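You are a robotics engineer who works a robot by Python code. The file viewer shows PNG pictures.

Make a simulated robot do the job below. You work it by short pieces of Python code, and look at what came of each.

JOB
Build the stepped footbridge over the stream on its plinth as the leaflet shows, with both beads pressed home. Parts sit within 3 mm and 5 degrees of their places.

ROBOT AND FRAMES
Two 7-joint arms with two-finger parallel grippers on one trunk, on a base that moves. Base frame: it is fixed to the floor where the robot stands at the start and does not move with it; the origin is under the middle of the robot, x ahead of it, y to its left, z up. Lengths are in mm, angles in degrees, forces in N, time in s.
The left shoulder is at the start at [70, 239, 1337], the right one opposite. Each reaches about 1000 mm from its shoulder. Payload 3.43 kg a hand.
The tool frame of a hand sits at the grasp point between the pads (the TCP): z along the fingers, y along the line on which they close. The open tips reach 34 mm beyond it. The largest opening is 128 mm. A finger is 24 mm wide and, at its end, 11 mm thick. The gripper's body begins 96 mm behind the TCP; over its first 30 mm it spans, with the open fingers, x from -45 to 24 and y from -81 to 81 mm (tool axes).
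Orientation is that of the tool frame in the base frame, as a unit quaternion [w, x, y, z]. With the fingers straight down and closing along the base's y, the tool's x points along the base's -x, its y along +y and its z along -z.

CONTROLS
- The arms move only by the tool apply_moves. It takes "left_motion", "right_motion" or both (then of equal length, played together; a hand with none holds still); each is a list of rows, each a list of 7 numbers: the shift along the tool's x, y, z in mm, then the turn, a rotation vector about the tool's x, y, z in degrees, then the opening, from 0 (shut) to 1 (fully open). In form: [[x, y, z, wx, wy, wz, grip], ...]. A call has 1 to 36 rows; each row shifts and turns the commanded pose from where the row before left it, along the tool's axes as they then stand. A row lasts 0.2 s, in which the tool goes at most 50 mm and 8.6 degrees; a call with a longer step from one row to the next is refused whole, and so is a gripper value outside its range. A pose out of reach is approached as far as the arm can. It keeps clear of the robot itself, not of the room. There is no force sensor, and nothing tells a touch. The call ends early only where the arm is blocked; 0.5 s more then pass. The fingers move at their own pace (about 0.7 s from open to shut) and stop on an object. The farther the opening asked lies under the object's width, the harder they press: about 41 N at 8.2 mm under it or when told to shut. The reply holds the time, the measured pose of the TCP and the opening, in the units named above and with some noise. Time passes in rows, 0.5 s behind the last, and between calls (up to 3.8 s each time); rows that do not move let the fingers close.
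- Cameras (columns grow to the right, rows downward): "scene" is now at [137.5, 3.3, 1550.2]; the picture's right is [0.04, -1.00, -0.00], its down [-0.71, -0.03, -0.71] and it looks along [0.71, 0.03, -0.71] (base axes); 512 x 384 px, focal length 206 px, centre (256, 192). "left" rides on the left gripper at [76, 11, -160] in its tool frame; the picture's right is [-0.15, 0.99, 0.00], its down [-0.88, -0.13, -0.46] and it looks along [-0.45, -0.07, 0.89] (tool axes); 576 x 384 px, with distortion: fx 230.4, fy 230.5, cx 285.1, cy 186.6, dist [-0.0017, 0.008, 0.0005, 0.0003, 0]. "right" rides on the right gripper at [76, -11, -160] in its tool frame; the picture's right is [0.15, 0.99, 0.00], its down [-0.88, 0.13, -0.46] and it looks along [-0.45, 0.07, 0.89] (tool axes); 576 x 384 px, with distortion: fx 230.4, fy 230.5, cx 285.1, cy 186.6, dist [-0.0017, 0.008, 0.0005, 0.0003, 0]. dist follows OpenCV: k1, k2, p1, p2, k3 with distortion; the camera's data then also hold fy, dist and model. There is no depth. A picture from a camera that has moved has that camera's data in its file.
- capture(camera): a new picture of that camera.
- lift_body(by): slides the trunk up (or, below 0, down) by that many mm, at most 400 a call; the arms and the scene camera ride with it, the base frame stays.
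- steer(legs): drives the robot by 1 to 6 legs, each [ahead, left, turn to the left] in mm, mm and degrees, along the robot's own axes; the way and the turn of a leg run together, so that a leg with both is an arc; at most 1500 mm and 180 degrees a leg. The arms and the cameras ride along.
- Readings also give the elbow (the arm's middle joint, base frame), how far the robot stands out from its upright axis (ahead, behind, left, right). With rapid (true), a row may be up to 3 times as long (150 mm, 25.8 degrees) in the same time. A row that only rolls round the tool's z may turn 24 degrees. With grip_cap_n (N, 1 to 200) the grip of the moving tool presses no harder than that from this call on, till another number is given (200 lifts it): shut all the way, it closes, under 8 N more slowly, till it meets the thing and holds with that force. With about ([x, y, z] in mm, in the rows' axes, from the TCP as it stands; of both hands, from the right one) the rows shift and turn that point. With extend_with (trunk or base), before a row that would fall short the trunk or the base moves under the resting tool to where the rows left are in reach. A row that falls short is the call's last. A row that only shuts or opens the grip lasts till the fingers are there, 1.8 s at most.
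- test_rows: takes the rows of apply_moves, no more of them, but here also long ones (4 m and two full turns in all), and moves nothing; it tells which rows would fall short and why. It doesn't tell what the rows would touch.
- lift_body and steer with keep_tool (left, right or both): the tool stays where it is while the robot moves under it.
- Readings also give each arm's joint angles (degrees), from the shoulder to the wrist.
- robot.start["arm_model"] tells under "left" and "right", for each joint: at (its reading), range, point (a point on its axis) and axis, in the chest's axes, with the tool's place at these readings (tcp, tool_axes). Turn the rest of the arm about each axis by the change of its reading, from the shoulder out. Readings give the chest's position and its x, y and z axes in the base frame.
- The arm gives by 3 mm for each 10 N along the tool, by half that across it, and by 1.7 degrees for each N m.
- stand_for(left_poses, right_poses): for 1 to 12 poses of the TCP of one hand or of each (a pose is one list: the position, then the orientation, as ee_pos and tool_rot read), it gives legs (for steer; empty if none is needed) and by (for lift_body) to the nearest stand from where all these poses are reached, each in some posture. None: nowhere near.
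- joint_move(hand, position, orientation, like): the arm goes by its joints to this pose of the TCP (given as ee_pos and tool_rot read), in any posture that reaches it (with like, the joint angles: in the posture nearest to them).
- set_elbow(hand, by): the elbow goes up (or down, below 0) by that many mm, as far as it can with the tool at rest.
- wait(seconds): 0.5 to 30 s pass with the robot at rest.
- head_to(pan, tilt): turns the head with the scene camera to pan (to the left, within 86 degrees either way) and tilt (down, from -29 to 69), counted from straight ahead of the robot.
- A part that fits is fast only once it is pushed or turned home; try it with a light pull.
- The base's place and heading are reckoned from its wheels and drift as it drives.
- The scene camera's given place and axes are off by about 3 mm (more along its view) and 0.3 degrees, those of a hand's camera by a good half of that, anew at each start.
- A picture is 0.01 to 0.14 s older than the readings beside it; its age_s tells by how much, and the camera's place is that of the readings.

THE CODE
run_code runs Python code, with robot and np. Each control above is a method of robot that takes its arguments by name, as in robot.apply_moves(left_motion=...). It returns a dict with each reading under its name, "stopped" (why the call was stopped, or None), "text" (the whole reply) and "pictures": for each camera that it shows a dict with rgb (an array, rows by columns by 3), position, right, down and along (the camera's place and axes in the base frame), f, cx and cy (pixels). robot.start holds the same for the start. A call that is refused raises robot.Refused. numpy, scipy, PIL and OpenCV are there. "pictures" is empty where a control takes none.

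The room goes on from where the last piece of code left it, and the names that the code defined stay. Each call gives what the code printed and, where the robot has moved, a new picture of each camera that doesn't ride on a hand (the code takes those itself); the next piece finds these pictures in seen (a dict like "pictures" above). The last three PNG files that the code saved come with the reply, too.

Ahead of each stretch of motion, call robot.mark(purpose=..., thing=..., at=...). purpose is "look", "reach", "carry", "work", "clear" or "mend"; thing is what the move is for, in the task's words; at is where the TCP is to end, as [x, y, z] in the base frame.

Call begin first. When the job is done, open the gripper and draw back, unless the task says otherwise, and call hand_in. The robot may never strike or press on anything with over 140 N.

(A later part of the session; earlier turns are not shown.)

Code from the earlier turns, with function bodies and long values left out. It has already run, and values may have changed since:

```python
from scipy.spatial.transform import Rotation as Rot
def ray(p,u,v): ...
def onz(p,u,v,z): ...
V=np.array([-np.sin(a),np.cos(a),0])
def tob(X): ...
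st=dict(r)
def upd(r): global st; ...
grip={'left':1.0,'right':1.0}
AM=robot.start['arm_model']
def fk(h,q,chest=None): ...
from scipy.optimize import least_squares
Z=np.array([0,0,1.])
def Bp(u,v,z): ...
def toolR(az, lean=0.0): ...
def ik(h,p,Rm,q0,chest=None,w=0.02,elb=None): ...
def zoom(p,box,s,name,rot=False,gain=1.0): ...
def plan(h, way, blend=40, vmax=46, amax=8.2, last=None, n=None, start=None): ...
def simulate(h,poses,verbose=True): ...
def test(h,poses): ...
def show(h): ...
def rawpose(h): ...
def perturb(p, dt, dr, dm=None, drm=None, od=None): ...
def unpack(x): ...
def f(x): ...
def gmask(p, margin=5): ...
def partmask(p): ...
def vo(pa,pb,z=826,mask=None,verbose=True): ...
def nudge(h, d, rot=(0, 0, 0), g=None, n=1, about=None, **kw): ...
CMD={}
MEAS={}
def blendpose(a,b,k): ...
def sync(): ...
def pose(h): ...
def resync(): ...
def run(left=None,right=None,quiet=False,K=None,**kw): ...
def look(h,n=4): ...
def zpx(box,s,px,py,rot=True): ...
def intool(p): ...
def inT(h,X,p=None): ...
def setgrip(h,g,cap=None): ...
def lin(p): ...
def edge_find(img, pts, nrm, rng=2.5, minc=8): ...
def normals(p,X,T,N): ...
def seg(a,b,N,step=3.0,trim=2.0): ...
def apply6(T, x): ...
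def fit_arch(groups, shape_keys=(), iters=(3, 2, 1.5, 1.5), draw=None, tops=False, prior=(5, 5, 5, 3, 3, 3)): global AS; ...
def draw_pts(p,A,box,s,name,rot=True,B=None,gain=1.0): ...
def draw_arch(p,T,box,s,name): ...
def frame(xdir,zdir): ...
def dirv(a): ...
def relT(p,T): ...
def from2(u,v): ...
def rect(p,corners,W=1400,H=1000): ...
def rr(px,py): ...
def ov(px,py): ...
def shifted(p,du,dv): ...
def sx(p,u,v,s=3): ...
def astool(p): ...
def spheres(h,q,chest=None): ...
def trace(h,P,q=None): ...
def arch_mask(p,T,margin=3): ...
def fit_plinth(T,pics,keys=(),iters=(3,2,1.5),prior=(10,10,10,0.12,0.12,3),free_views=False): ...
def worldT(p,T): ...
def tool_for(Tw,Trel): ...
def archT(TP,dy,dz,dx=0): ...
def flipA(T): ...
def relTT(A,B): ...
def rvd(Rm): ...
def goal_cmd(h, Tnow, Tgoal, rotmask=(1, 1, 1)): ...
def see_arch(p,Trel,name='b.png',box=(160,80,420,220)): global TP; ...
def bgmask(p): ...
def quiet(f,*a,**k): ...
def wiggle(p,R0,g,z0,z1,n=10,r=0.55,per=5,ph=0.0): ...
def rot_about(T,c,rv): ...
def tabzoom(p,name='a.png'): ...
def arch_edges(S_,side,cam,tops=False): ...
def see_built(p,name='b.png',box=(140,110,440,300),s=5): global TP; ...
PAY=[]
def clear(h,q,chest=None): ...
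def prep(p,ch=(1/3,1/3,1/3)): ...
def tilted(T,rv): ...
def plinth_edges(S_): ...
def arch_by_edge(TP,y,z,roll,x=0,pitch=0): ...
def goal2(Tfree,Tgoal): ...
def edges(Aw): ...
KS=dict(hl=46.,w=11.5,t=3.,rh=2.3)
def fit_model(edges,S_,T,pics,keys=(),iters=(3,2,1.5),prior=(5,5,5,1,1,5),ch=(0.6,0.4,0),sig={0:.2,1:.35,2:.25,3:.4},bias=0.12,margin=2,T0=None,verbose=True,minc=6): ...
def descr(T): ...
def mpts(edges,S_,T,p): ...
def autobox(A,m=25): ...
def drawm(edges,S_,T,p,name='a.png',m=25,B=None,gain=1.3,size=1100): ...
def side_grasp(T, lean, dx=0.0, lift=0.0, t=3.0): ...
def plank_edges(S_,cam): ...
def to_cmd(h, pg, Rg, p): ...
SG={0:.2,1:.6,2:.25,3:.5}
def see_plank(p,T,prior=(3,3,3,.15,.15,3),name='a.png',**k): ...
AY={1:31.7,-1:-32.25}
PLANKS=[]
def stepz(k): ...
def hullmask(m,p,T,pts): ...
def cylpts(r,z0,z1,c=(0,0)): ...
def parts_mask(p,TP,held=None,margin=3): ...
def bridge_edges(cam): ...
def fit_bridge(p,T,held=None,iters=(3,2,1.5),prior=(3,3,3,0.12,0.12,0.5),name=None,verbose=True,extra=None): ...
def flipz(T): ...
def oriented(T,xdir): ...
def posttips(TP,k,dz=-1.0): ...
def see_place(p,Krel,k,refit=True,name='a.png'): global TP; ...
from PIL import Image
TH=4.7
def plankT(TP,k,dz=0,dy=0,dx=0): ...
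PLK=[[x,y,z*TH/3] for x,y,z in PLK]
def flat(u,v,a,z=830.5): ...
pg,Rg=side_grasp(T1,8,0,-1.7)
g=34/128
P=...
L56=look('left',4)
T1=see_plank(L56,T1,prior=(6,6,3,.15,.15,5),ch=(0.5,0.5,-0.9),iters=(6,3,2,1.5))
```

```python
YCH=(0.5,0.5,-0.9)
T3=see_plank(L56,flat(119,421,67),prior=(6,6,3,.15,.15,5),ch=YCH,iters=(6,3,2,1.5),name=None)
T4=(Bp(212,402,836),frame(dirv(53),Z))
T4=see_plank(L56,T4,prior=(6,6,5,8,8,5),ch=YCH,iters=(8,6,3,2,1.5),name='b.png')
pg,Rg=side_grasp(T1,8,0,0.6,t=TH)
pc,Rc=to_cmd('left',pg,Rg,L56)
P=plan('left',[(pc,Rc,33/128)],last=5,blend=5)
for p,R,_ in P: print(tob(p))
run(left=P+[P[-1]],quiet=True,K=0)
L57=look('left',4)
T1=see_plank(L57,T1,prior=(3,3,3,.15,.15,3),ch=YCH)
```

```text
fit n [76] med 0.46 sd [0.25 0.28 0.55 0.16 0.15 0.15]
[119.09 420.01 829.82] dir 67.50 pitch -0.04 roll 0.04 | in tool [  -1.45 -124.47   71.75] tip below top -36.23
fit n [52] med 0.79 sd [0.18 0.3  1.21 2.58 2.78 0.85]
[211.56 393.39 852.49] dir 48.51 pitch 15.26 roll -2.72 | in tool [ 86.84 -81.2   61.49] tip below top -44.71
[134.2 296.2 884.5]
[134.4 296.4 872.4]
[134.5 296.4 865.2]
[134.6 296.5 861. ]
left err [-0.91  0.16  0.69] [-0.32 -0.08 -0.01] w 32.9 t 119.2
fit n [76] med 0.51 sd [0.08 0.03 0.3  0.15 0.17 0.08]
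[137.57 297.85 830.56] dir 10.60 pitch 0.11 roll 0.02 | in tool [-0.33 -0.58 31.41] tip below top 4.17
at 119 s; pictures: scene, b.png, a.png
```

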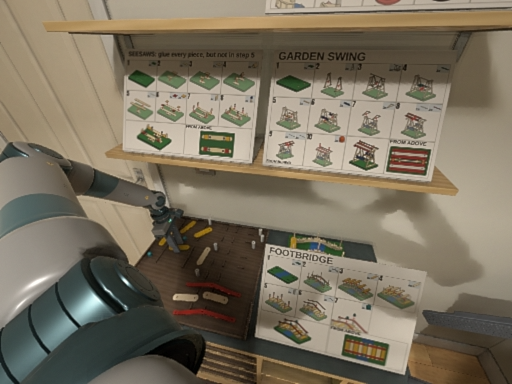

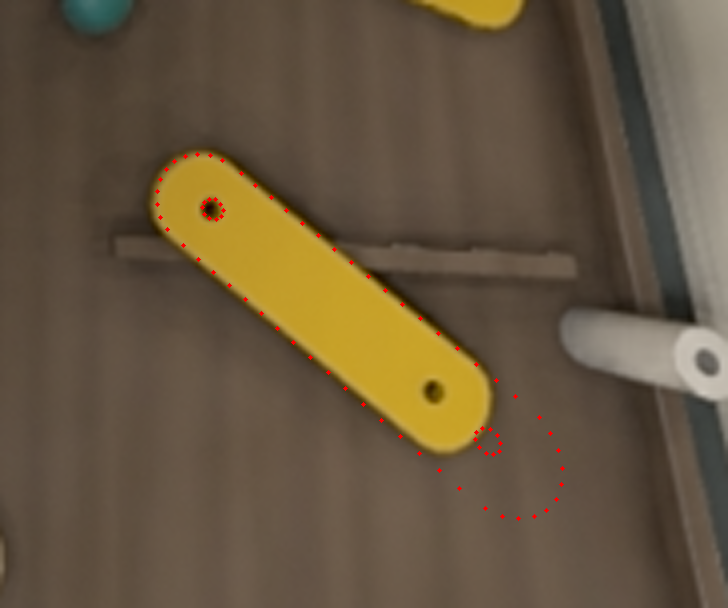

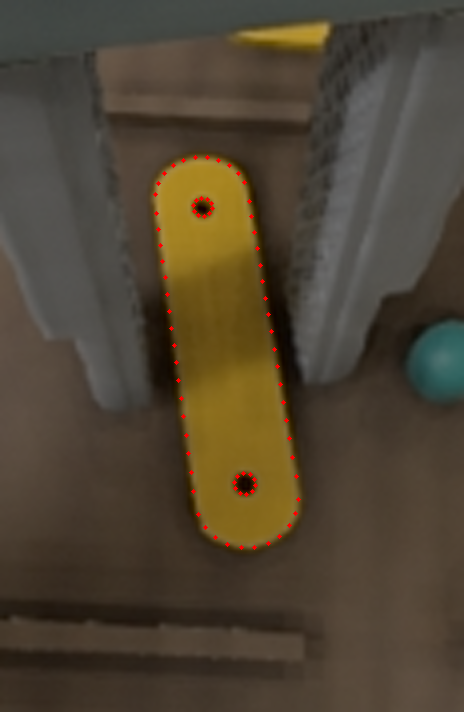

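```python
setgrip('left',0.1,cap=25)
L58=look('left',4)
T1=see_plank(L58,T1,prior=(3,3,3,1,1,3),ch=YCH)
K2=relT(L58,T1)
PAY[:]=[K2[0]+K2[1]@np.array([s*45,0,0]) for s in(-1,1)]
TP0=(Bp(723.7,387.3,842.5),frame(dirv(-0.85),Z))
pt,Rt_=tool_for(oriented(plankT(TP0,4,dz=57),V),K2)
print(tob(pt))
p0,R0=CMD['left']
way=[(p0+45*Z,R0,None),(Bp(200,268,925),toolR(22,8),None),(Bp(380,250,932),toolR(62,8),None),(Bp(520,285,940),Rt_,None),(Bp(790,290,948),Rt_,None),(pt,Rt_,None)]
P=plan('left',way,blend=50,last=8)
q=trace('left',P); test('left',P)
```

```text
left err [0.4  1.4  0.33] [-0.14 -0.09 -0.11] w 21.0 t 120.0
fit n [52] med 0.65 sd [0.12 0.06 0.6  0.98 0.67 0.11]
[138.01 298.28 831.59] dir 10.38 pitch 1.22 roll 0.24 | in tool [-1.15  0.15 29.9 ] tip below top 5.38
[819.3 383.2 946. ]
0 [135. 297. 880.] [ 19.  96. -67.  89. -70.  39. -66.]  [  45.   58. 1360.] {'shelf': (42, 'fore')}
1 [155. 288. 906.] [ 19.  99. -65.  96. -74.  39. -57.]  [  43.   51. 1384.] {'shelf': (34, 'fore')}
2 [193. 274. 921.] [ 19. 101. -63. 104. -83.  38. -37.]  [  43.   48. 1396.] {'shelf': (36, 'fore')}
3 [231. 265. 926.] [ 19. 100. -61. 110. -92.  40. -18.]  [  44.   50. 1391.] {'shelf': (42, 'fore')}
4 [266. 261. 928.] [  20.   98.  -59.  115. -101.   44.   -0.]  [  45.   56. 1376.] {'shelf': (47, 'fore')}
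5 [301. 258. 929.] [  22.   94.  -57.  118. -107.   50.   16.]  [  49.   64. 1354.] {'shelf': (52, 'fore')}
6 [336. 254. 930.] [  24.   90.  -55.  121. -112.   56.   30.]  [  56.   74. 1328.] {'shelf': (57, 'wrist')}
7 [372. 253. 932.] [  26.   85.  -54.  123. -116.   64.   43.]  [  68.   88. 1295.] {'shelf': (57, 'wrist')}
8 [410. 258. 934.] [  29.   79.  -52.  124. -118.   72.   53.]  [  90.  105. 1257.] {'shelf': (53, 'wrist')}
9 [450. 267. 936.] [  33.   72.  -52.  122. -119.   81.   63.]  [ 121.  126. 1220.] {'shelf': (47, 'wrist'), 'leaf': (25, 'body')}
10 [490. 277. 938.] [  37.   64.  -52.  120. -120.   88.   72.]  [ 160.  146. 1188.] {'shelf': (41, 'wrist'), 'leaf': (17, 'body'), 'pay-leaf': (58, 'load')}
11 [534. 284. 940.] [  40.   58.  -53.  117. -121.   93.   78.]  [ 202.  164. 1164.] {'shelf': (37, 'wrist'), 'leaf': (30, 'body'), 'pay-leaf': (28, 'load')}
12 [577. 286. 942.] [  43.   51.  -54.  114. -123.   97.   81.]  [ 245.  178. 1147.] {'shelf': (35, 'wrist'), 'leaf': (34, 'body'), 'pay-leaf': (29, 'load')}
13 [621. 287. 943.] [  46.   46.  -55.  111. -124.   99.   82.]  [ 287.  190. 1135.] {'shelf': (33, 'wrist'), 'leaf': (35, 'body'), 'pay-leaf': (30, 'load')}
14 [664. 288. 944.] [  49.   40.  -57.  107. -125.  101.   83.]  [ 331.  198. 1128.] {'shelf': (32, 'wrist'), 'leaf': (36, 'body'), 'pay-leaf': (31, 'load')}
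15 [708. 288. 946.] [  51.   34.  -58.  102. -127.  102.   84.]  [ 375.  203. 1125.] {'shelf': (30, 'wrist'), 'leaf': (36, 'fore'), 'pay-leaf': (32, 'load')}
16 [752. 290. 947.] [  53.   29.  -59.   96. -128.  102.   84.]  [ 419.  205. 1125.] {'shelf': (29, 'wrist'), 'leaf': (27, 'fore'), 'pay-leaf': (34, 'load')}
17 [790. 310. 947.] [  56.   24.  -60.   88. -129.  100.   81.]  [ 459.  207. 1133.] {'shelf': (28, 'wrist'), 'leaf': (26, 'fore'), 'glue': (59, 'finger'), 'pay-leaf': (53, 'load')}
18 [807. 343. 947.] [  59.   21.  -60.   79. -129.   98.   76.]  [ 481.  210. 1146.] {'shelf': (28, 'wrist'), 'leaf': (20, 'elbow'), 'glue': (42, 'finger')}
19 [813. 364. 946.] [  60.   20.  -60.   73. -129.   96.   72.]  [ 494.  212. 1154.] {'shelf': (29, 'wrist'), 'leaf': (19, 'elbow'), 'wall': (46, 'cam'), 'glue': (41, 'finger')}
20 [817. 376. 946.] [  61.   19.  -60.   70. -129.   95.   70.]  [ 502.  212. 1159.] {'shelf': (29, 'wrist'), 'leaf': (19, 'elbow'), 'wall': (33, 'cam'), 'glue': (43, 'finger')}
21 [819. 383. 946.] [  62.   19.  -60.   68. -129.   94.   69.]  [ 507.  213. 1162.] {'shelf': (29, 'wrist'), 'leaf': (20, 'elbow'), 'wall': (26, 'cam'), 'glue': (46, 'finger')}
every row is in reach
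at 120 s; pictures: scene, a.png
```

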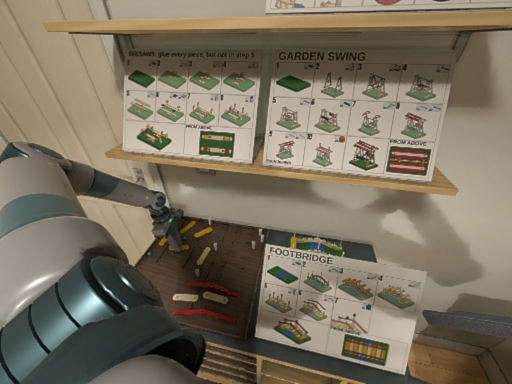

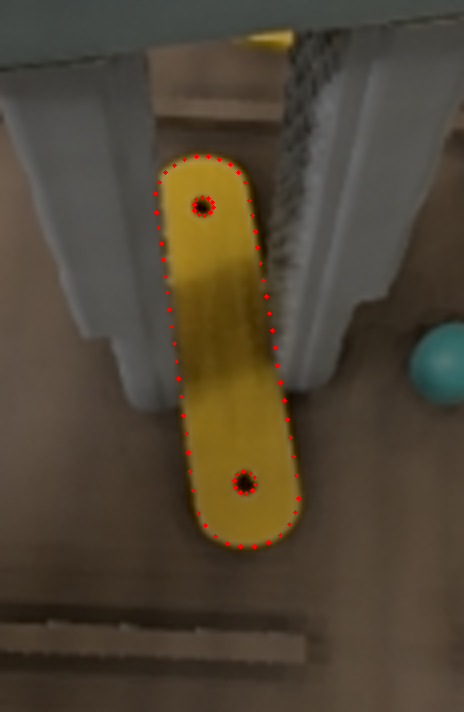

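```python
def inhand(pb,pa,Tb,ch):
    Kb=relT(pb,Tb); T=worldT(pa,Kb)
    T=fit_model(plank_edges,KS,T,[pa],(),prior=(1,2,0.15,.1,.15,2),sig=SG,margin=1,ch=ch,iters=(3,2,1.5),minc=4)
    K=relT(pa,T); print('K',K[0].round(2),'moved',(K[0]-Kb[0]).round(2),rvd(K[1]@Kb[1].T).round(2)); drawm(plank_edges,KS,T,pa,'a.png',m=40,size=800)
    return K
T1=see_plank(L57,T1,prior=(3,3,3,.15,.15,3),ch=YCH,name=None)
T1=see_plank(L57,flat(137.6,297.8,10.6),prior=(3,3,3,.15,.15,3),ch=YCH,name=None)
K2=inhand(L57,L58,T1,YCH)
Pd=[(pt-z*Z,Rt_,0.1) for z in (10,25,40,57)]
trace('left',Pd,q)
print(tob(fk('left',q)[2][0]),tob(fk('left',q)[2][1]))
```

```text
fit n [76] med 0.47 sd [0.08 0.03 0.28 0.15 0.15 0.08]
[137.58 297.8  831.24] dir 10.53 pitch 1.23 roll 0.24 | in tool [-0.24 -0.53 30.74] tip below top 4.63
fit n [76] med 0.51 sd [0.08 0.03 0.3  0.15 0.17 0.08]
[137.57 297.85 830.54] dir 10.60 pitch 0.07 roll 0.01 | in tool [-0.33 -0.58 31.43] tip below top 4.17
fit n [52] med 0.84 sd [0.09 0.05 0.22 0.1  0.15 0.1 ]
K [-1.4  0.1 31.1] moved [-1.1  0.6 -0.3] [-0.  -0.   0.1]
0 [819. 383. 936.] [  61.   18.  -60.   67. -129.   93.   69.]  [ 508.  211. 1158.] {'shelf': (39, 'wrist'), 'leaf': (15, 'elbow'), 'wall': (26, 'cam'), 'glue': (44, 'finger')}
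1 [819. 383. 921.] [  60.   18.  -61.   66. -130.   91.   68.]  [ 509.  207. 1152.] {'shelf': (54, 'wrist'), 'leaf': (9, 'elbow'), 'wall': (26, 'cam'), 'glue': (36, 'body')}
2 [819. 383. 906.] [  60.   18.  -61.   64. -130.   90.   68.]  [ 510.  204. 1146.] {'leaf': (2, 'elbow'), 'wall': (26, 'cam'), 'glue': (21, 'body')}
3 [819. 383. 889.] [  59.   17.  -62.   63. -131.   88.   67.]  [ 513.  200. 1140.] {'leaf': (-6, 'elbow'), 'wall': (26, 'cam'), 'glue': (4, 'body')}
[ 478.  -203.6 1342.9] [ 412.3 -165.2 1342.8]
at 120 s; pictures: a.png
```

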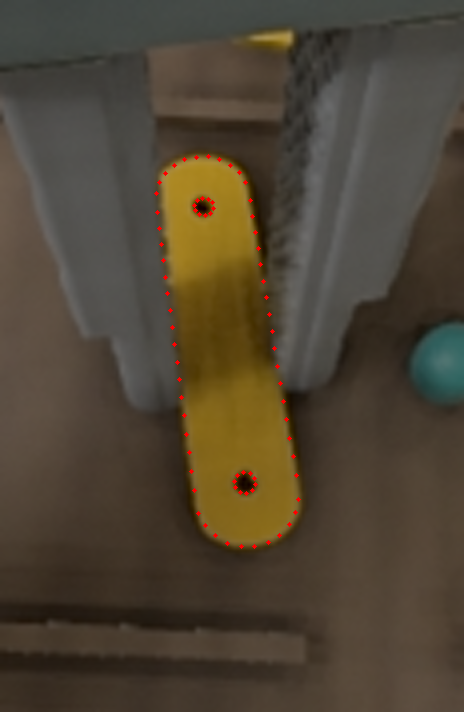

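```python
K2=relT(L58,fit_model(plank_edges,KS,worldT(L58,K2),[L58],(),prior=(1,2,1,.2,.2,2),sig=SG,margin=1,ch=YCH,iters=(2,1.5),minc=4)); print(K2[0])
pt,Rt_=tool_for(oriented(plankT(TP0,4,dz=56),V),K2)
robot.mark(purpose='carry',thing='second yellow plank',at=list(map(float,pt-56*Z)))
way=[(p0+45*Z,R0,None),(Bp(200,268,925),toolR(22,8),None),(Bp(380,255,932),toolR(66,8),None),(Bp(490,288,940),Rt_,None),(Bp(640,290,944),Rt_,None)]
P=plan('left',way,blend=50,last=20)
simulate('left',P)
run(left=P)
L59=look('left',4)
Image.fromarray(L59['rgb']).resize((1152,768),Image.LANCZOS).save('b.png')
Tk=fit_model(plank_edges,KS,worldT(L59,K2),[L59],(),prior=(2,2,2,.5,.5,2),sig=SG,margin=1,ch=YCH,iters=(2,1.5),minc=4); print(relT(L59,Tk)[0],descr(Tk))
drawm(plank_edges,KS,Tk,L59,'a.png',m=40,size=800)
```

```text
fit n [53] med 0.72 sd [0.1  0.05 0.35 0.2  0.22 0.1 ]
[-1.2  0.1 30.6]
left 16 rows; end q [  47.   43.  -56.  109. -126.  100.   82.] elbow [ 307.  194. 1132.] {'shelf': (32, 'wrist', 15), 'leaf': (22, 'body', 10), 'wall': (121, 'cam', 14), 'glue': (176, 'body', 15), 'bench': (104, 'body', 0), 'pay-leaf': (34, 'load', 12)}
left err [-0.04 -0.6  -0.55] [ 0.12  0.15 -0.23] w 21.0 t 123.7
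left tcp [640.  289.6 943.7] tips [640.2 294.3 910. ] w 21.0 q [  46.   43.  -54.  110. -127.  101.   82.] elbow [ 309.  190. 1125.] {'shelf': (35, 'wrist'), 'leaf': (35, 'body'), 'wall': (124, 'cam'), 'glue': (175, 'body'), 'bench': (166, 'body'), 'pay-leaf': (33, 'load')}
fit n [53] med 0.76 sd [0.1  0.06 0.52 0.54 0.54 0.11]
[-1.3  0.2 30.8] [640.29 292.45 912.74] dir 89.00 pitch 0.56 roll 0.33
at 124 s; pictures: scene, b.png, a.png
```

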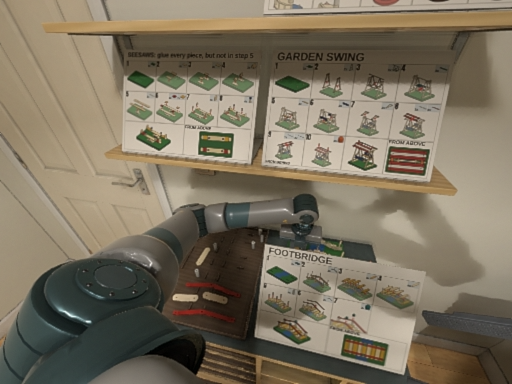

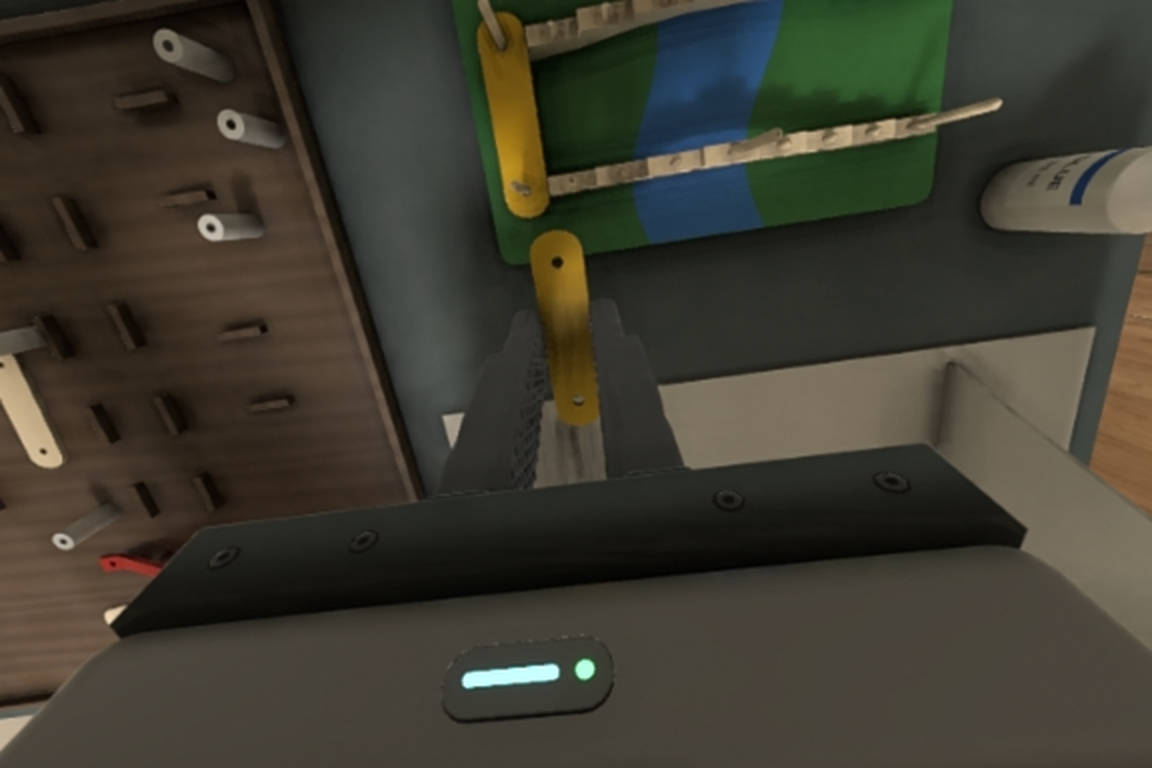

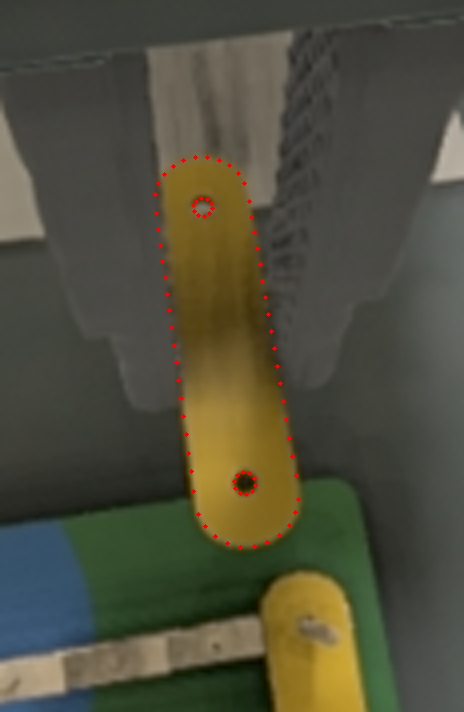

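```python
def q_elbow(h,z):
    q=np.array(st[h+'_joint angles']); t,Rt,pts,_=fk(h,q); z0=pts[3][2]
    for zz in np.linspace(z0,z,6)[1:]:
        rg=np.array(AM[h]['range']); q0=q
        def f(q):
            t2,R2,pts,_=fk(h,q); return np.concatenate([t2-t,np.degrees(Rot.from_matrix(Rt.T@R2).as_rotvec())*5,0.01*(q-q0),[pts[3][2]-zz]])
        q=least_squares(f,q0).x
    return q
def simq(h,P,q):
    t,Rt,_,_=fk(h,st[h+'_joint angles']); off=MEAS[h][0]-t; worst={}
    for i,(p,Rm,g) in enumerate(P):
        q,e=ik(h,p-off,Rm,q)
        if e>1: print('short',i,e)
        for k,v in clear(h,q).items():
            if k not in worst or v[0]<worst[k][0]: worst[k]=(v[0],v[1],i)
    print(q.round(),tob(fk(h,q)[2][3]).round(),worst); return q
P=plan('left',[(Bp(790,292,946),Rt_,None),(pt,Rt_,None)],blend=50,last=8)
Pd=[(pt-z*Z,Rt_,0.1) for z in (10,25,40,56)]
for z in(1160,1175,1190):
    q=q_elbow('left',z); print(z,q.round()); q=simq('left',P,q); simq('left',Pd,q)
```

```text
1160 [  53.   46.  -64.  110. -123.   95.   86.]
[  65.   20.  -67.   69. -124.   91.   72.] [ 500.  222. 1177.] {'shelf': (30, 'wrist', 3), 'leaf': (36, 'body', 0), 'wall': (30, 'cam', 7), 'glue': (40, 'finger', 5), 'bench': (166, 'body', 0), 'pay-leaf': (34, 'load', 0)}
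[  61.   19.  -68.   64. -127.   85.   71.] [ 507.  210. 1154.] {'shelf': (37, 'elbow', 0), 'leaf': (12, 'elbow', 3), 'wall': (30, 'cam', 0), 'glue': (3, 'body', 3), 'bench': (112, 'body', 3), 'pay-leaf': (117, 'load', 3)}
1175 [  56.   47.  -69.  110. -121.   92.   87.]
[  66.   21.  -71.   69. -122.   89.   74.] [ 499.  227. 1187.] {'shelf': (22, 'elbow', 7), 'leaf': (36, 'body', 0), 'wall': (30, 'cam', 7), 'glue': (40, 'finger', 5), 'bench': (166, 'body', 0), 'pay-leaf': (34, 'load', 0)}
[  63.   19.  -72.   64. -124.   83.   72.] [ 506.  215. 1163.] {'shelf': (26, 'elbow', 0), 'leaf': (22, 'elbow', 3), 'wall': (30, 'cam', 0), 'glue': (3, 'body', 3), 'bench': (112, 'body', 3), 'pay-leaf': (117, 'load', 3)}
1190 [  59.   47.  -74.  110. -120.   90.   89.]
[  68.   22.  -74.   69. -119.   87.   75.] [ 497.  231. 1198.] {'shelf': (11, 'elbow', 7), 'leaf': (36, 'body', 0), 'wall': (30, 'cam', 7), 'glue': (40, 'finger', 5), 'bench': (166, 'body', 0), 'pay-leaf': (34, 'load', 0)}
[  65.   20.  -76.   64. -121.   82.   73.] [ 505.  219. 1173.] {'shelf': (16, 'elbow', 0), 'leaf': (32, 'elbow', 3), 'wall': (30, 'cam', 0), 'glue': (3, 'body', 3), 'bench': (112, 'body', 3), 'pay-leaf': (117, 'load', 3)}
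at 124 s; pictures: none, as the robot has not moved
```

```python
r=upd(robot.set_elbow(hand='left',by=50)); sync(); print(r['text'][:300]); show('left')
CMD['left']=blendpose(CMD['left'],MEAS['left'],0.5)
P=plan('left',[(Bp(790,292,946),Rt_,None),(pt,Rt_,None)],blend=50,last=8)
q,w=simulate('left',P); simq('left',Pd,q)
assert min(v[0] for v in w.values())>14
run(left=P+[P[-1]])
L60=look('left',4)
Image.fromarray(L60['rgb']).resize((1152,768),Image.LANCZOS).save('b.png')
TP=TP0
Tk=see_place(L60,K2,4)
```

```text
time_s: 124.8
left_ee_pos: [1077.4, -53.5, 942.9]
left_tool_rot: [-0.034, 0.867, 0.494, 0.061]
left_width: 21.0
left_joint angles: [56.1, 46.7, -69.0, 110.0, -121.0, 92.5, 87.3]
left_elbow: [745.9, 50.5, 1174.2]
right_ee_pos: [1096.8, -448.9, 1179.6]
right_tool_rot: [-0.333, 0.459, 0.801, 0.189]
rig
left tcp [640.  289.6 943.7] tips [640.2 294.3 910. ] w 21.0 q [  56.   47.  -69.  110. -121.   92.   87.] elbow [ 300.  215. 1174.] {'shelf': (34, 'wrist'), 'leaf': (35, 'body'), 'wall': (123, 'cam'), 'glue': (175, 'body'), 'bench': (166, 'body'), 'pay-leaf': (34, 'load')}
left 8 rows; end q [  66.   21.  -71.   69. -122.   89.   74.] elbow [ 499.  228. 1186.] {'shelf': (22, 'elbow', 7), 'leaf': (36, 'body', 0), 'wall': (29, 'cam', 7), 'glue': (40, 'finger', 5), 'bench': (166, 'body', 0), 'pay-leaf': (34, 'load', 0)}
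[  63.   19.  -72.   65. -124.   84.   72.] [ 506.  216. 1162.] {'shelf': (26, 'elbow', 0), 'leaf': (22, 'elbow', 3), 'wall': (29, 'cam', 0), 'glue': (3, 'body', 3), 'bench': (112, 'body', 3), 'pay-leaf': (117, 'load', 3)}
left err [-1.6  -0.67  0.65] [0.   0.21 0.27] w 21.0 t 127.6
left tcp [818.4 382.2 946. ] tips [818.6 386.9 912.4] w 21.0 q [  66.   21.  -70.   70. -122.   90.   74.] elbow [ 496.  229. 1184.] {'shelf': (22, 'elbow'), 'leaf': (50, 'elbow'), 'wall': (30, 'cam'), 'glue': (46, 'finger'), 'bench': (170, 'body'), 'pay-leaf': (126, 'load')}
bridge n [49 35 43 34] med 0.66 [722.75 388.18 842.9 ] dir -0.72 pitch 0.11 roll 0.49 sd [0.08 0.04 0.19 0.03]
in hand [-0.03  0.08 -0.  ] [-0.01 -0.12  0.11] | holes off the tips [-0.54 -1.24  6.43] [-0.57 -1.19  5.74]
at 128 s; pictures: scene, b.png, a.png
```

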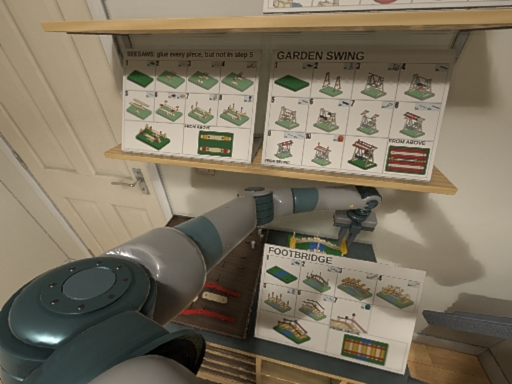

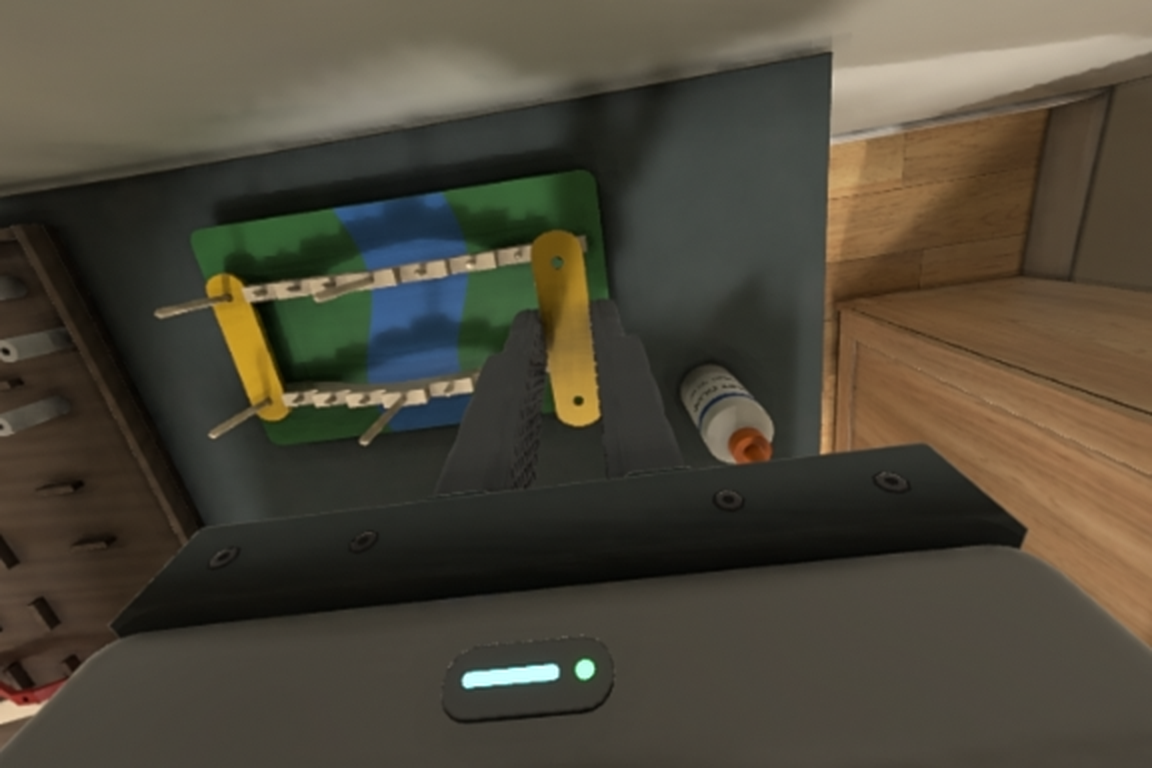

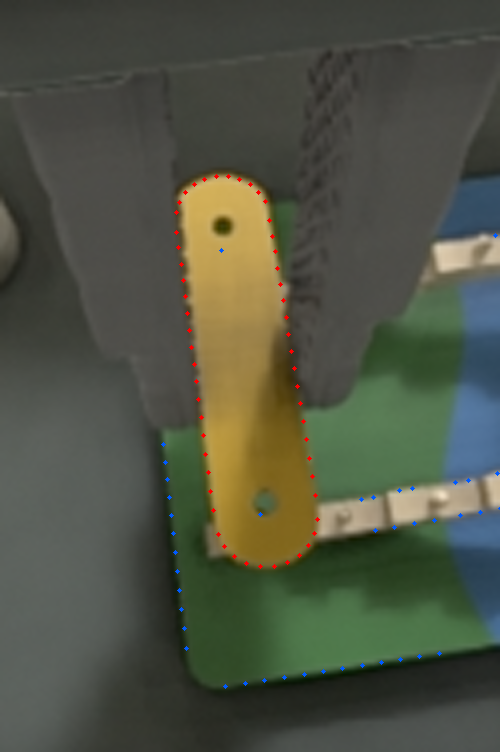

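```python
L61=look('left',6)
for pr in (0.12,0.5,2):
    Tt=fit_bridge(L61,TP,held=(Tk,[PLK]),prior=(3,3,3,pr,pr,0.5))
    Tk=worldT(L61,K2); rel=relTT(Tt,Tk); hs=sorted([rel[0]+rel[1]@np.array([s*32,0,-TH]) for s in(-1,1)],key=lambda a:a[1])
    print(pr,(hs[0]-[96,AY[-1],62]).round(2),(hs[1]-[96,AY[1],62]).round(2))
draw_pts(L61,L61['bpts'],(70,75,315,235),5,'a.png',rot=False,gain=1.3)
zoom(L61,(325,170,405,250),9,'b.png',gain=1.3)
for z in(900,920,940,960): print(z,tob(onz(L61,375,223,z)))
print(tob(onz(L61,354,196,822)))
```

```text
bridge n [49 35 44 34] med 0.69 [722.74 388.18 842.88] dir -0.72 pitch 0.11 roll 0.50 sd [0.08 0.05 0.19 0.03]
0.12 [-0.6 -1.2  6.4] [-0.7 -1.2  5.8]
bridge n [49 35 44 35] med 0.67 [722.72 388.19 842.98] dir -0.72 pitch 0.20 roll 0.52 sd [0.08 0.04 0.21 0.03]
0.5 [-0.4 -1.2  6.1] [-0.6 -1.1  5.6]
bridge n [49 35 43 35] med 0.66 [722.72 388.19 843.  ] dir -0.72 pitch 0.22 roll 0.53 sd [0.08 0.04 0.21 0.03]
2 [-0.4 -1.2  6.1] [-0.6 -1.1  5.5]
900 [901.7 307.7 900. ]
920 [895.1 319.5 920. ]
940 [888.6 331.3 940. ]
960 [882.  343.1 960. ]
[900.3 307.1 822. ]
at 128 s; pictures: a.png, b.png
```

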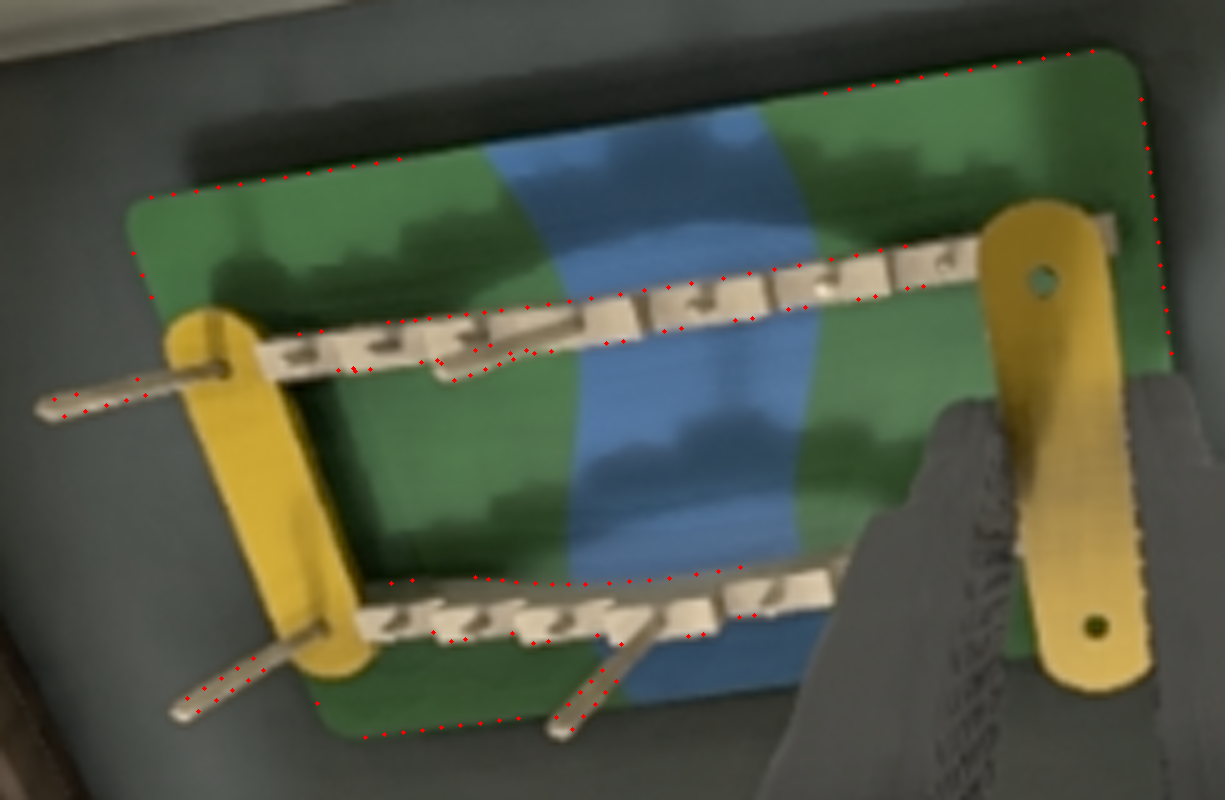

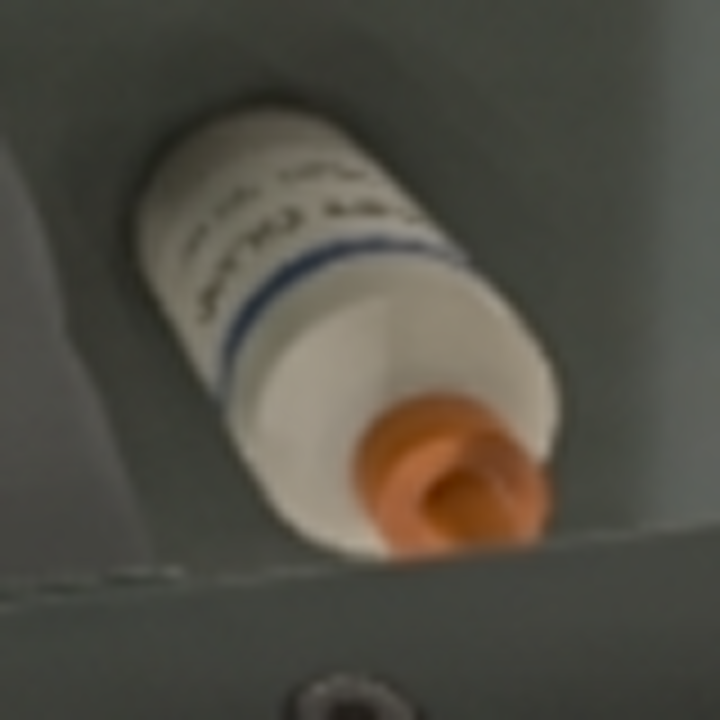

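```python
def step_plank(K,k,dz,xdir,mask=(0.7,0,1),rows=2,ch=None):
    global Tk,LL
    Tg=oriented(plankT(TP,k,dz=dz),xdir)
    pg,Rg=goal_cmd('left',Tk,Tg,rotmask=mask); p0,R0=CMD['left']; g=grip['left']
    P=plan('left',[(pg,Rg,None)],last=5,blend=3)
    run(left=P+[P[-1]]*(rows-1),quiet=True,K=0)
    LL=look('left',5); Tk=see_place(LL,K,k)
    return LL
L62=step_plank(K2,4,51,V)
```

```text
left err [ 1.71 -0.11 -0.39] [-0.36  0.07  0.24] w 21.0 t 128.4
bridge n [48 35 45 34] med 0.6 [725.48 387.88 841.76] dir -0.72 pitch 0.13 roll 0.52 sd [0.08 0.04 0.19 0.03]
in hand [-0.09  0.07  0.06] [-0.01 -0.04  0.11] | holes off the tips [-0.3   0.14  1.68] [-0.33  0.18  1.03]
at 128 s; pictures: scene, a.png
```

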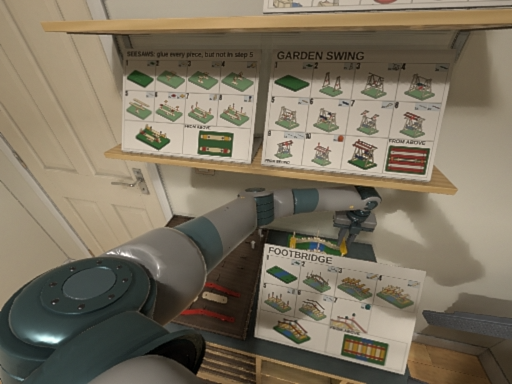

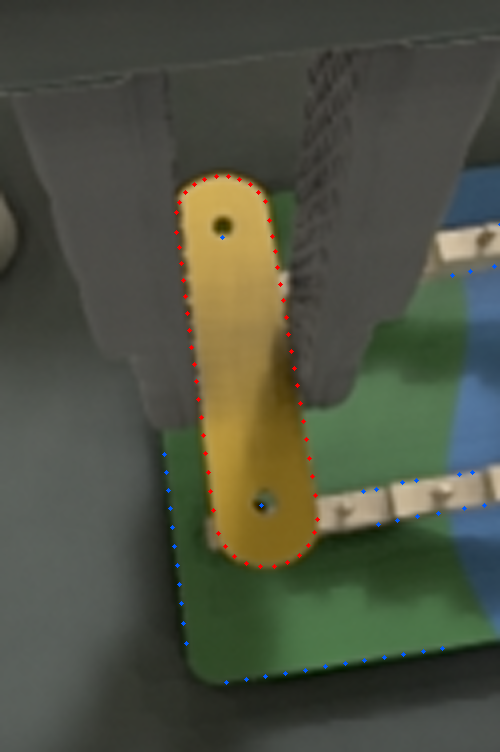

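```python
def sink(K,k,dzs,xdir,gain=0.7,zoomname='b.png'):
    global Tk,LL
    Tg=oriented(plankT(TP,k,dz=dzs[-1]),xdir)
    pg,Rg=goal_cmd('left',Tk,Tg,rotmask=(0,0,0)); p0,R0=CMD['left']; g=grip['left']
    d=pg-p0; lat=gain*(d-(d@Z)*Z)
    P=[(p0+lat+(d@Z+z-dzs[-1])*Z,R0,g) for z in dzs]
    run(left=P,quiet=True,K=0)
    LL=look('left',5); Tk=see_place(LL,K,k)
    if zoomname: zoom(LL,(250,105,320,225),7,zoomname,rot=True,gain=1.4)
    return LL
L63=sink(K2,4,[50.5,49,47,45],V)
```

```text
left err [0.82 1.39 1.3 ] [-0.38  0.01  0.16] w 21.0 t 129.5
bridge n [49 35 45 34] med 0.72 [724.25 388.9  843.05] dir -0.80 pitch 0.12 roll 0.47 sd [0.08 0.04 0.18 0.03]
in hand [-0.11  0.1   0.09] [-0.02 -0.08  0.17] | holes off the tips [ 0.25  0.51 -4.28] [ 0.3   0.55 -4.93]
at 130 s; pictures: scene, a.png, b.png
```

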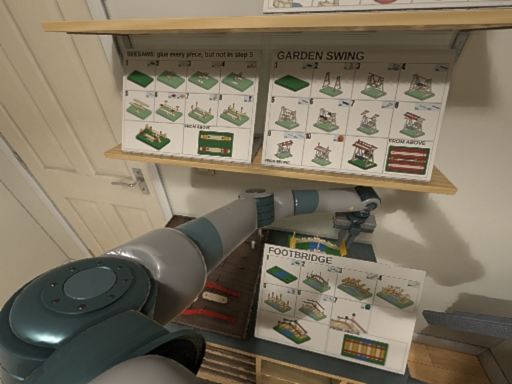

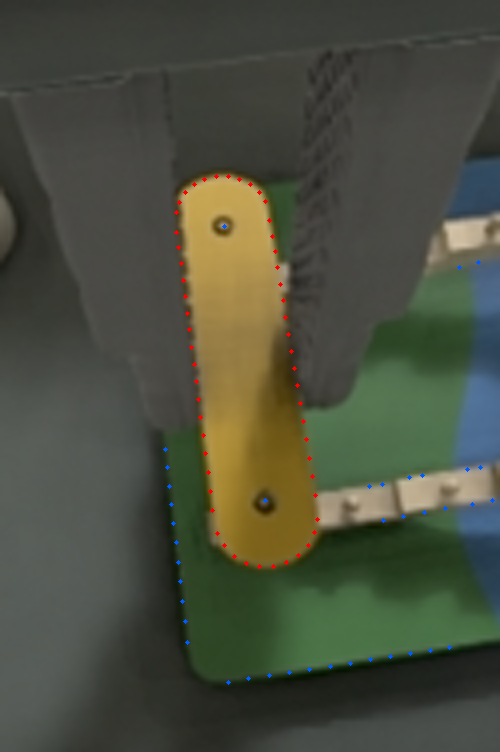

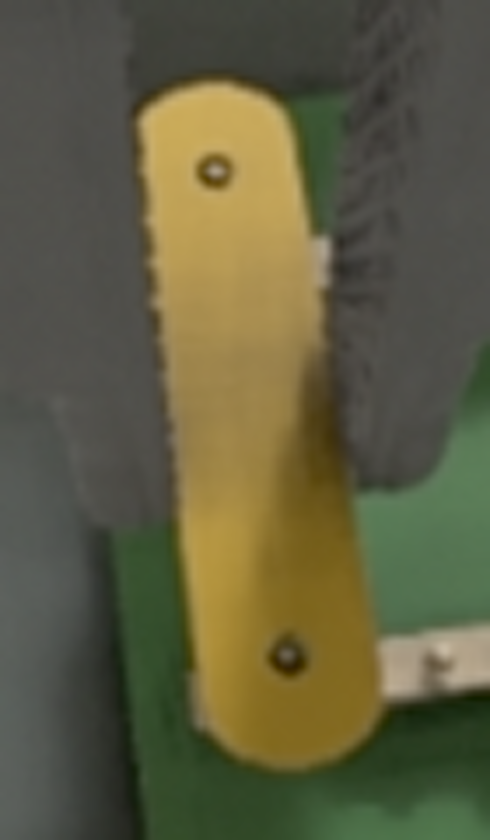

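```python
L64=sink(K2,4,[41,33,23,13,5.5,1.5,0,0],V,gain=0.3)
show('left')
```

```text
left err [0.33 0.93 0.3 ] [ 0.07 -0.24  0.13] w 21.0 t 131.2
bridge n [37 38 41 31] med 0.88 [724.92 388.18 842.08] dir -0.82 pitch -0.08 roll 0.08 sd [0.08 0.04 0.14 0.03]
in hand [ 0.24  0.17 -0.35] [ 0.   -0.09  0.05] | holes off the tips [ -0.82   0.83 -49.33] [ -0.91   0.88 -49.07]
left tcp [819.2 383.1 889.2] tips [819.4 387.9 855.6] w 21.0 q [  63.   20.  -72.   65. -125.   84.   72.] elbow [ 503.  217. 1161.] {'shelf': (49, 'elbow'), 'leaf': (22, 'elbow'), 'wall': (29, 'cam'), 'glue': (4, 'body'), 'bench': (113, 'body'), 'pay-leaf': (120, 'load')}
at 131 s; pictures: scene, a.png, b.png
```

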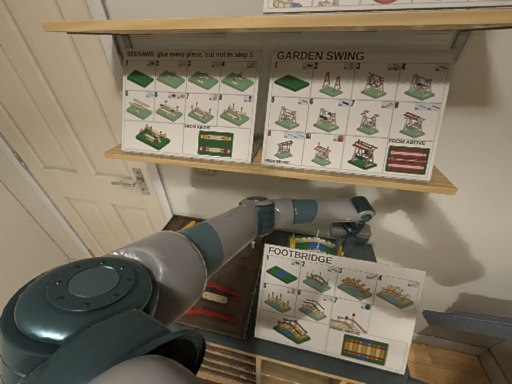

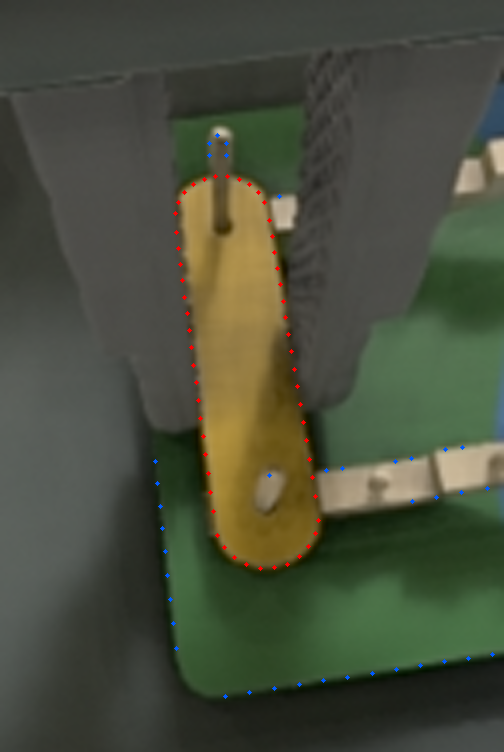

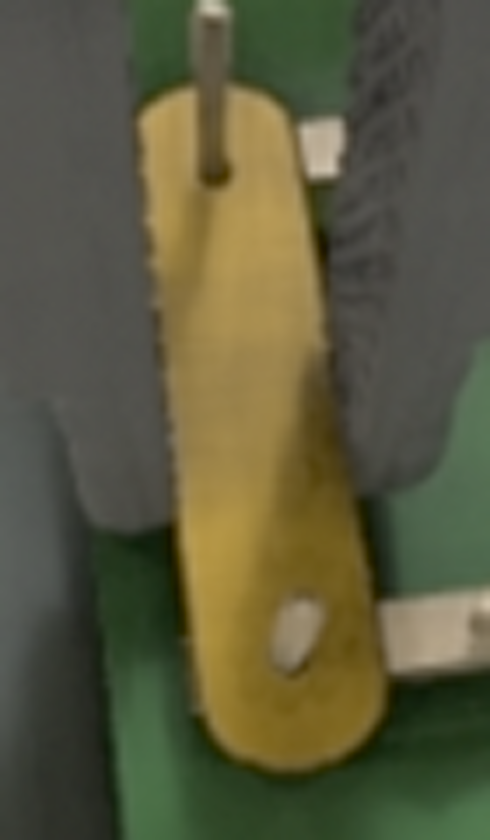

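```python
def release(thing,way,g,up=1.0,last=25,blend=20):
    p0,R0=CMD['left']
    robot.mark(purpose='clear',thing=thing,at=list(map(float,way[-1][0])))
    P=[(p0+up*Z,R0,g)]
    P2=plan('left',way,blend=blend,last=last,start=(p0+up*Z,R0)); P2=[(p,R,g) for p,R,_ in P2]
    q,w=simulate('left',P+P2)
    return P+P+P2
p0,R0=CMD['left']; g=33/128
P=release('second yellow plank',[(p0+42*Z,R0,g),(Bp(780,385,948),R0,g)],g)
for p,R,_ in P: print(tob(p))
run(left=P,quiet=True)
PLANKS.append(4)
L65=look('left',4)
TP=fit_bridge(L65,TP)
Tq=see_plank(L65,plankT(TP,4),ch=YCH,prior=(1,1,3,1,1,2))
print(relTT(plankT(TP,4),Tq)[0])
Image.fromarray(L65['rgb']).resize((1152,768),Image.LANCZOS).save('b.png')
S=seen['scene']; o,d=ray(S,125,182); print('door handle',tob(o+d*((470-tob(o)[1])/(d@V))))
T2=flat(49,336,87); pg,Rg=side_grasp(T2,8,0,0.6,t=TH); PAY[:]=[]
P=plan('left',[(Bp(660,384,946),R0,g),(Bp(490,305,935),R0,g),(Bp(330,260,925),R0,g),(Bp(140,285,920),Rg,g),(pg+40*Z,Rg,g)],blend=60)
q=trace('left',P); test('left',P)
```

```text
left 4 rows; end q [  65.   27.  -70.   76. -121.   90.   74.] elbow [ 458.  234. 1185.] {'shelf': (19, 'elbow', 3), 'leaf': (23, 'elbow', 0), 'wall': (26, 'cam', 3), 'glue': (5, 'body', 0), 'bench': (115, 'body', 0), 'pay-leaf': (120, 'load', 0)}
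[819.2 383.1 890.2]
[819.2 383.1 890.2]
[819.2 383.1 909.3]
[801.9 383.9 938.6]
[780. 385. 948.]
left err [-0.72  0.55 -0.45] [ 0.   -0.24  0.15] w 32.9 t 132.8
bridge n [63 36 38 18] med 0.62 [723.86 388.26 842.5 ] dir -0.75 pitch -0.09 roll 0.19 sd [0.08 0.04 0.16 0.03]
fit n [38] med 0.56 sd [0.13 0.3  1.97 1.01 1.01 0.27]
[818.96 387.73 859.9 ] dir 89.24 pitch 0.35 roll -0.06 | in tool [-10.05  39.04  87.39] tip below top -52.38
[1.  0.9 0.9]
door handle [-184.   470.  1024.1]
0 [760. 385. 947.] [  64.   29.  -70.   79. -121.   90.   75.]  [ 438.  235. 1183.] {'shelf': (20, 'elbow'), 'wall': (28, 'cam')}
1 [723. 385. 947.] [  63.   34.  -69.   84. -120.   90.   75.]  [ 400.  235. 1183.] {'shelf': (20, 'elbow'), 'wall': (28, 'cam')}
2 [678. 381. 946.] [  61.   40.  -68.   90. -120.   90.   75.]  [ 356.  231. 1184.] {'shelf': (22, 'elbow'), 'wall': (32, 'cam')}
3 [634. 370. 944.] [  59.   46.  -68.   96. -119.   89.   76.]  [ 311.  223. 1187.] {'shelf': (24, 'elbow'), 'wall': (43, 'cam')}
4 [593. 353. 942.] [  57.   51.  -68.  102. -119.   88.   77.]  [ 268.  211. 1192.] {'shelf': (27, 'fore')}
5 [552. 334. 939.] [  54.   57.  -67.  108. -118.   86.   78.]  [ 227.  195. 1201.] {'shelf': (27, 'fore')}
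6 [511. 316. 936.] [  51.   63.  -67.  113. -118.   83.   78.]  [ 188.  177. 1214.] {'shelf': (30, 'fore')}
7 [468. 300. 934.] [  49.   69.  -68.  117. -118.   79.   77.]  [ 150.  156. 1233.] {'shelf': (35, 'fore'), 'leaf': (44, 'body')}
8 [425. 287. 931.] [  46.   76.  -68.  120. -118.   74.   76.]  [ 117.  133. 1256.] {'shelf': (41, 'fore'), 'leaf': (50, 'body')}
9 [382. 275. 928.] [  43.   82.  -70.  121. -118.   69.   74.]  [  89.  109. 1283.] {'shelf': (49, 'fore')}
10 [338. 267. 926.] [  41.   88.  -71.  121. -117.   62.   70.]  [  67.   86. 1312.] {'shelf': (55, 'fore')}
11 [293. 266. 924.] [  40.   93.  -73.  119. -115.   56.   65.]  [  52.   65. 1339.] {'shelf': (57, 'fore')}
12 [248. 271. 923.] [  38.   96.  -75.  116. -111.   50.   58.]  [  43.   50. 1360.] {'shelf': (54, 'fore')}
13 [203. 277. 922.] [  37.   99.  -77.  111. -106.   45.   49.]  [  38.   37. 1376.] {'shelf': (51, 'fore')}
14 [159. 285. 919.] [ 37. 101. -79. 105. -99.  41.  39.]  [  35.   30. 1385.] {'shelf': (47, 'fore')}
15 [117. 299. 915.] [ 37. 101. -81.  98. -91.  39.  27.]  [  34.   29. 1384.] {'shelf': (40, 'fore')}
16 [ 81. 316. 908.] [ 38. 100. -83.  90. -83.  38.  16.]  [  36.   34. 1375.] {'shelf': (36, 'fore')}
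17 [ 61. 326. 904.] [ 39.  98. -84.  85. -78.  39.  10.]  [  38.   39. 1367.] {'shelf': (33, 'fore')}
18 [ 49. 332. 902.] [ 39.  97. -84.  82. -75.  39.   6.]  [  39.   42. 1362.] {'shelf': (30, 'fore')}
every row is in reach
at 133 s; pictures: scene, a.png, b.png
```

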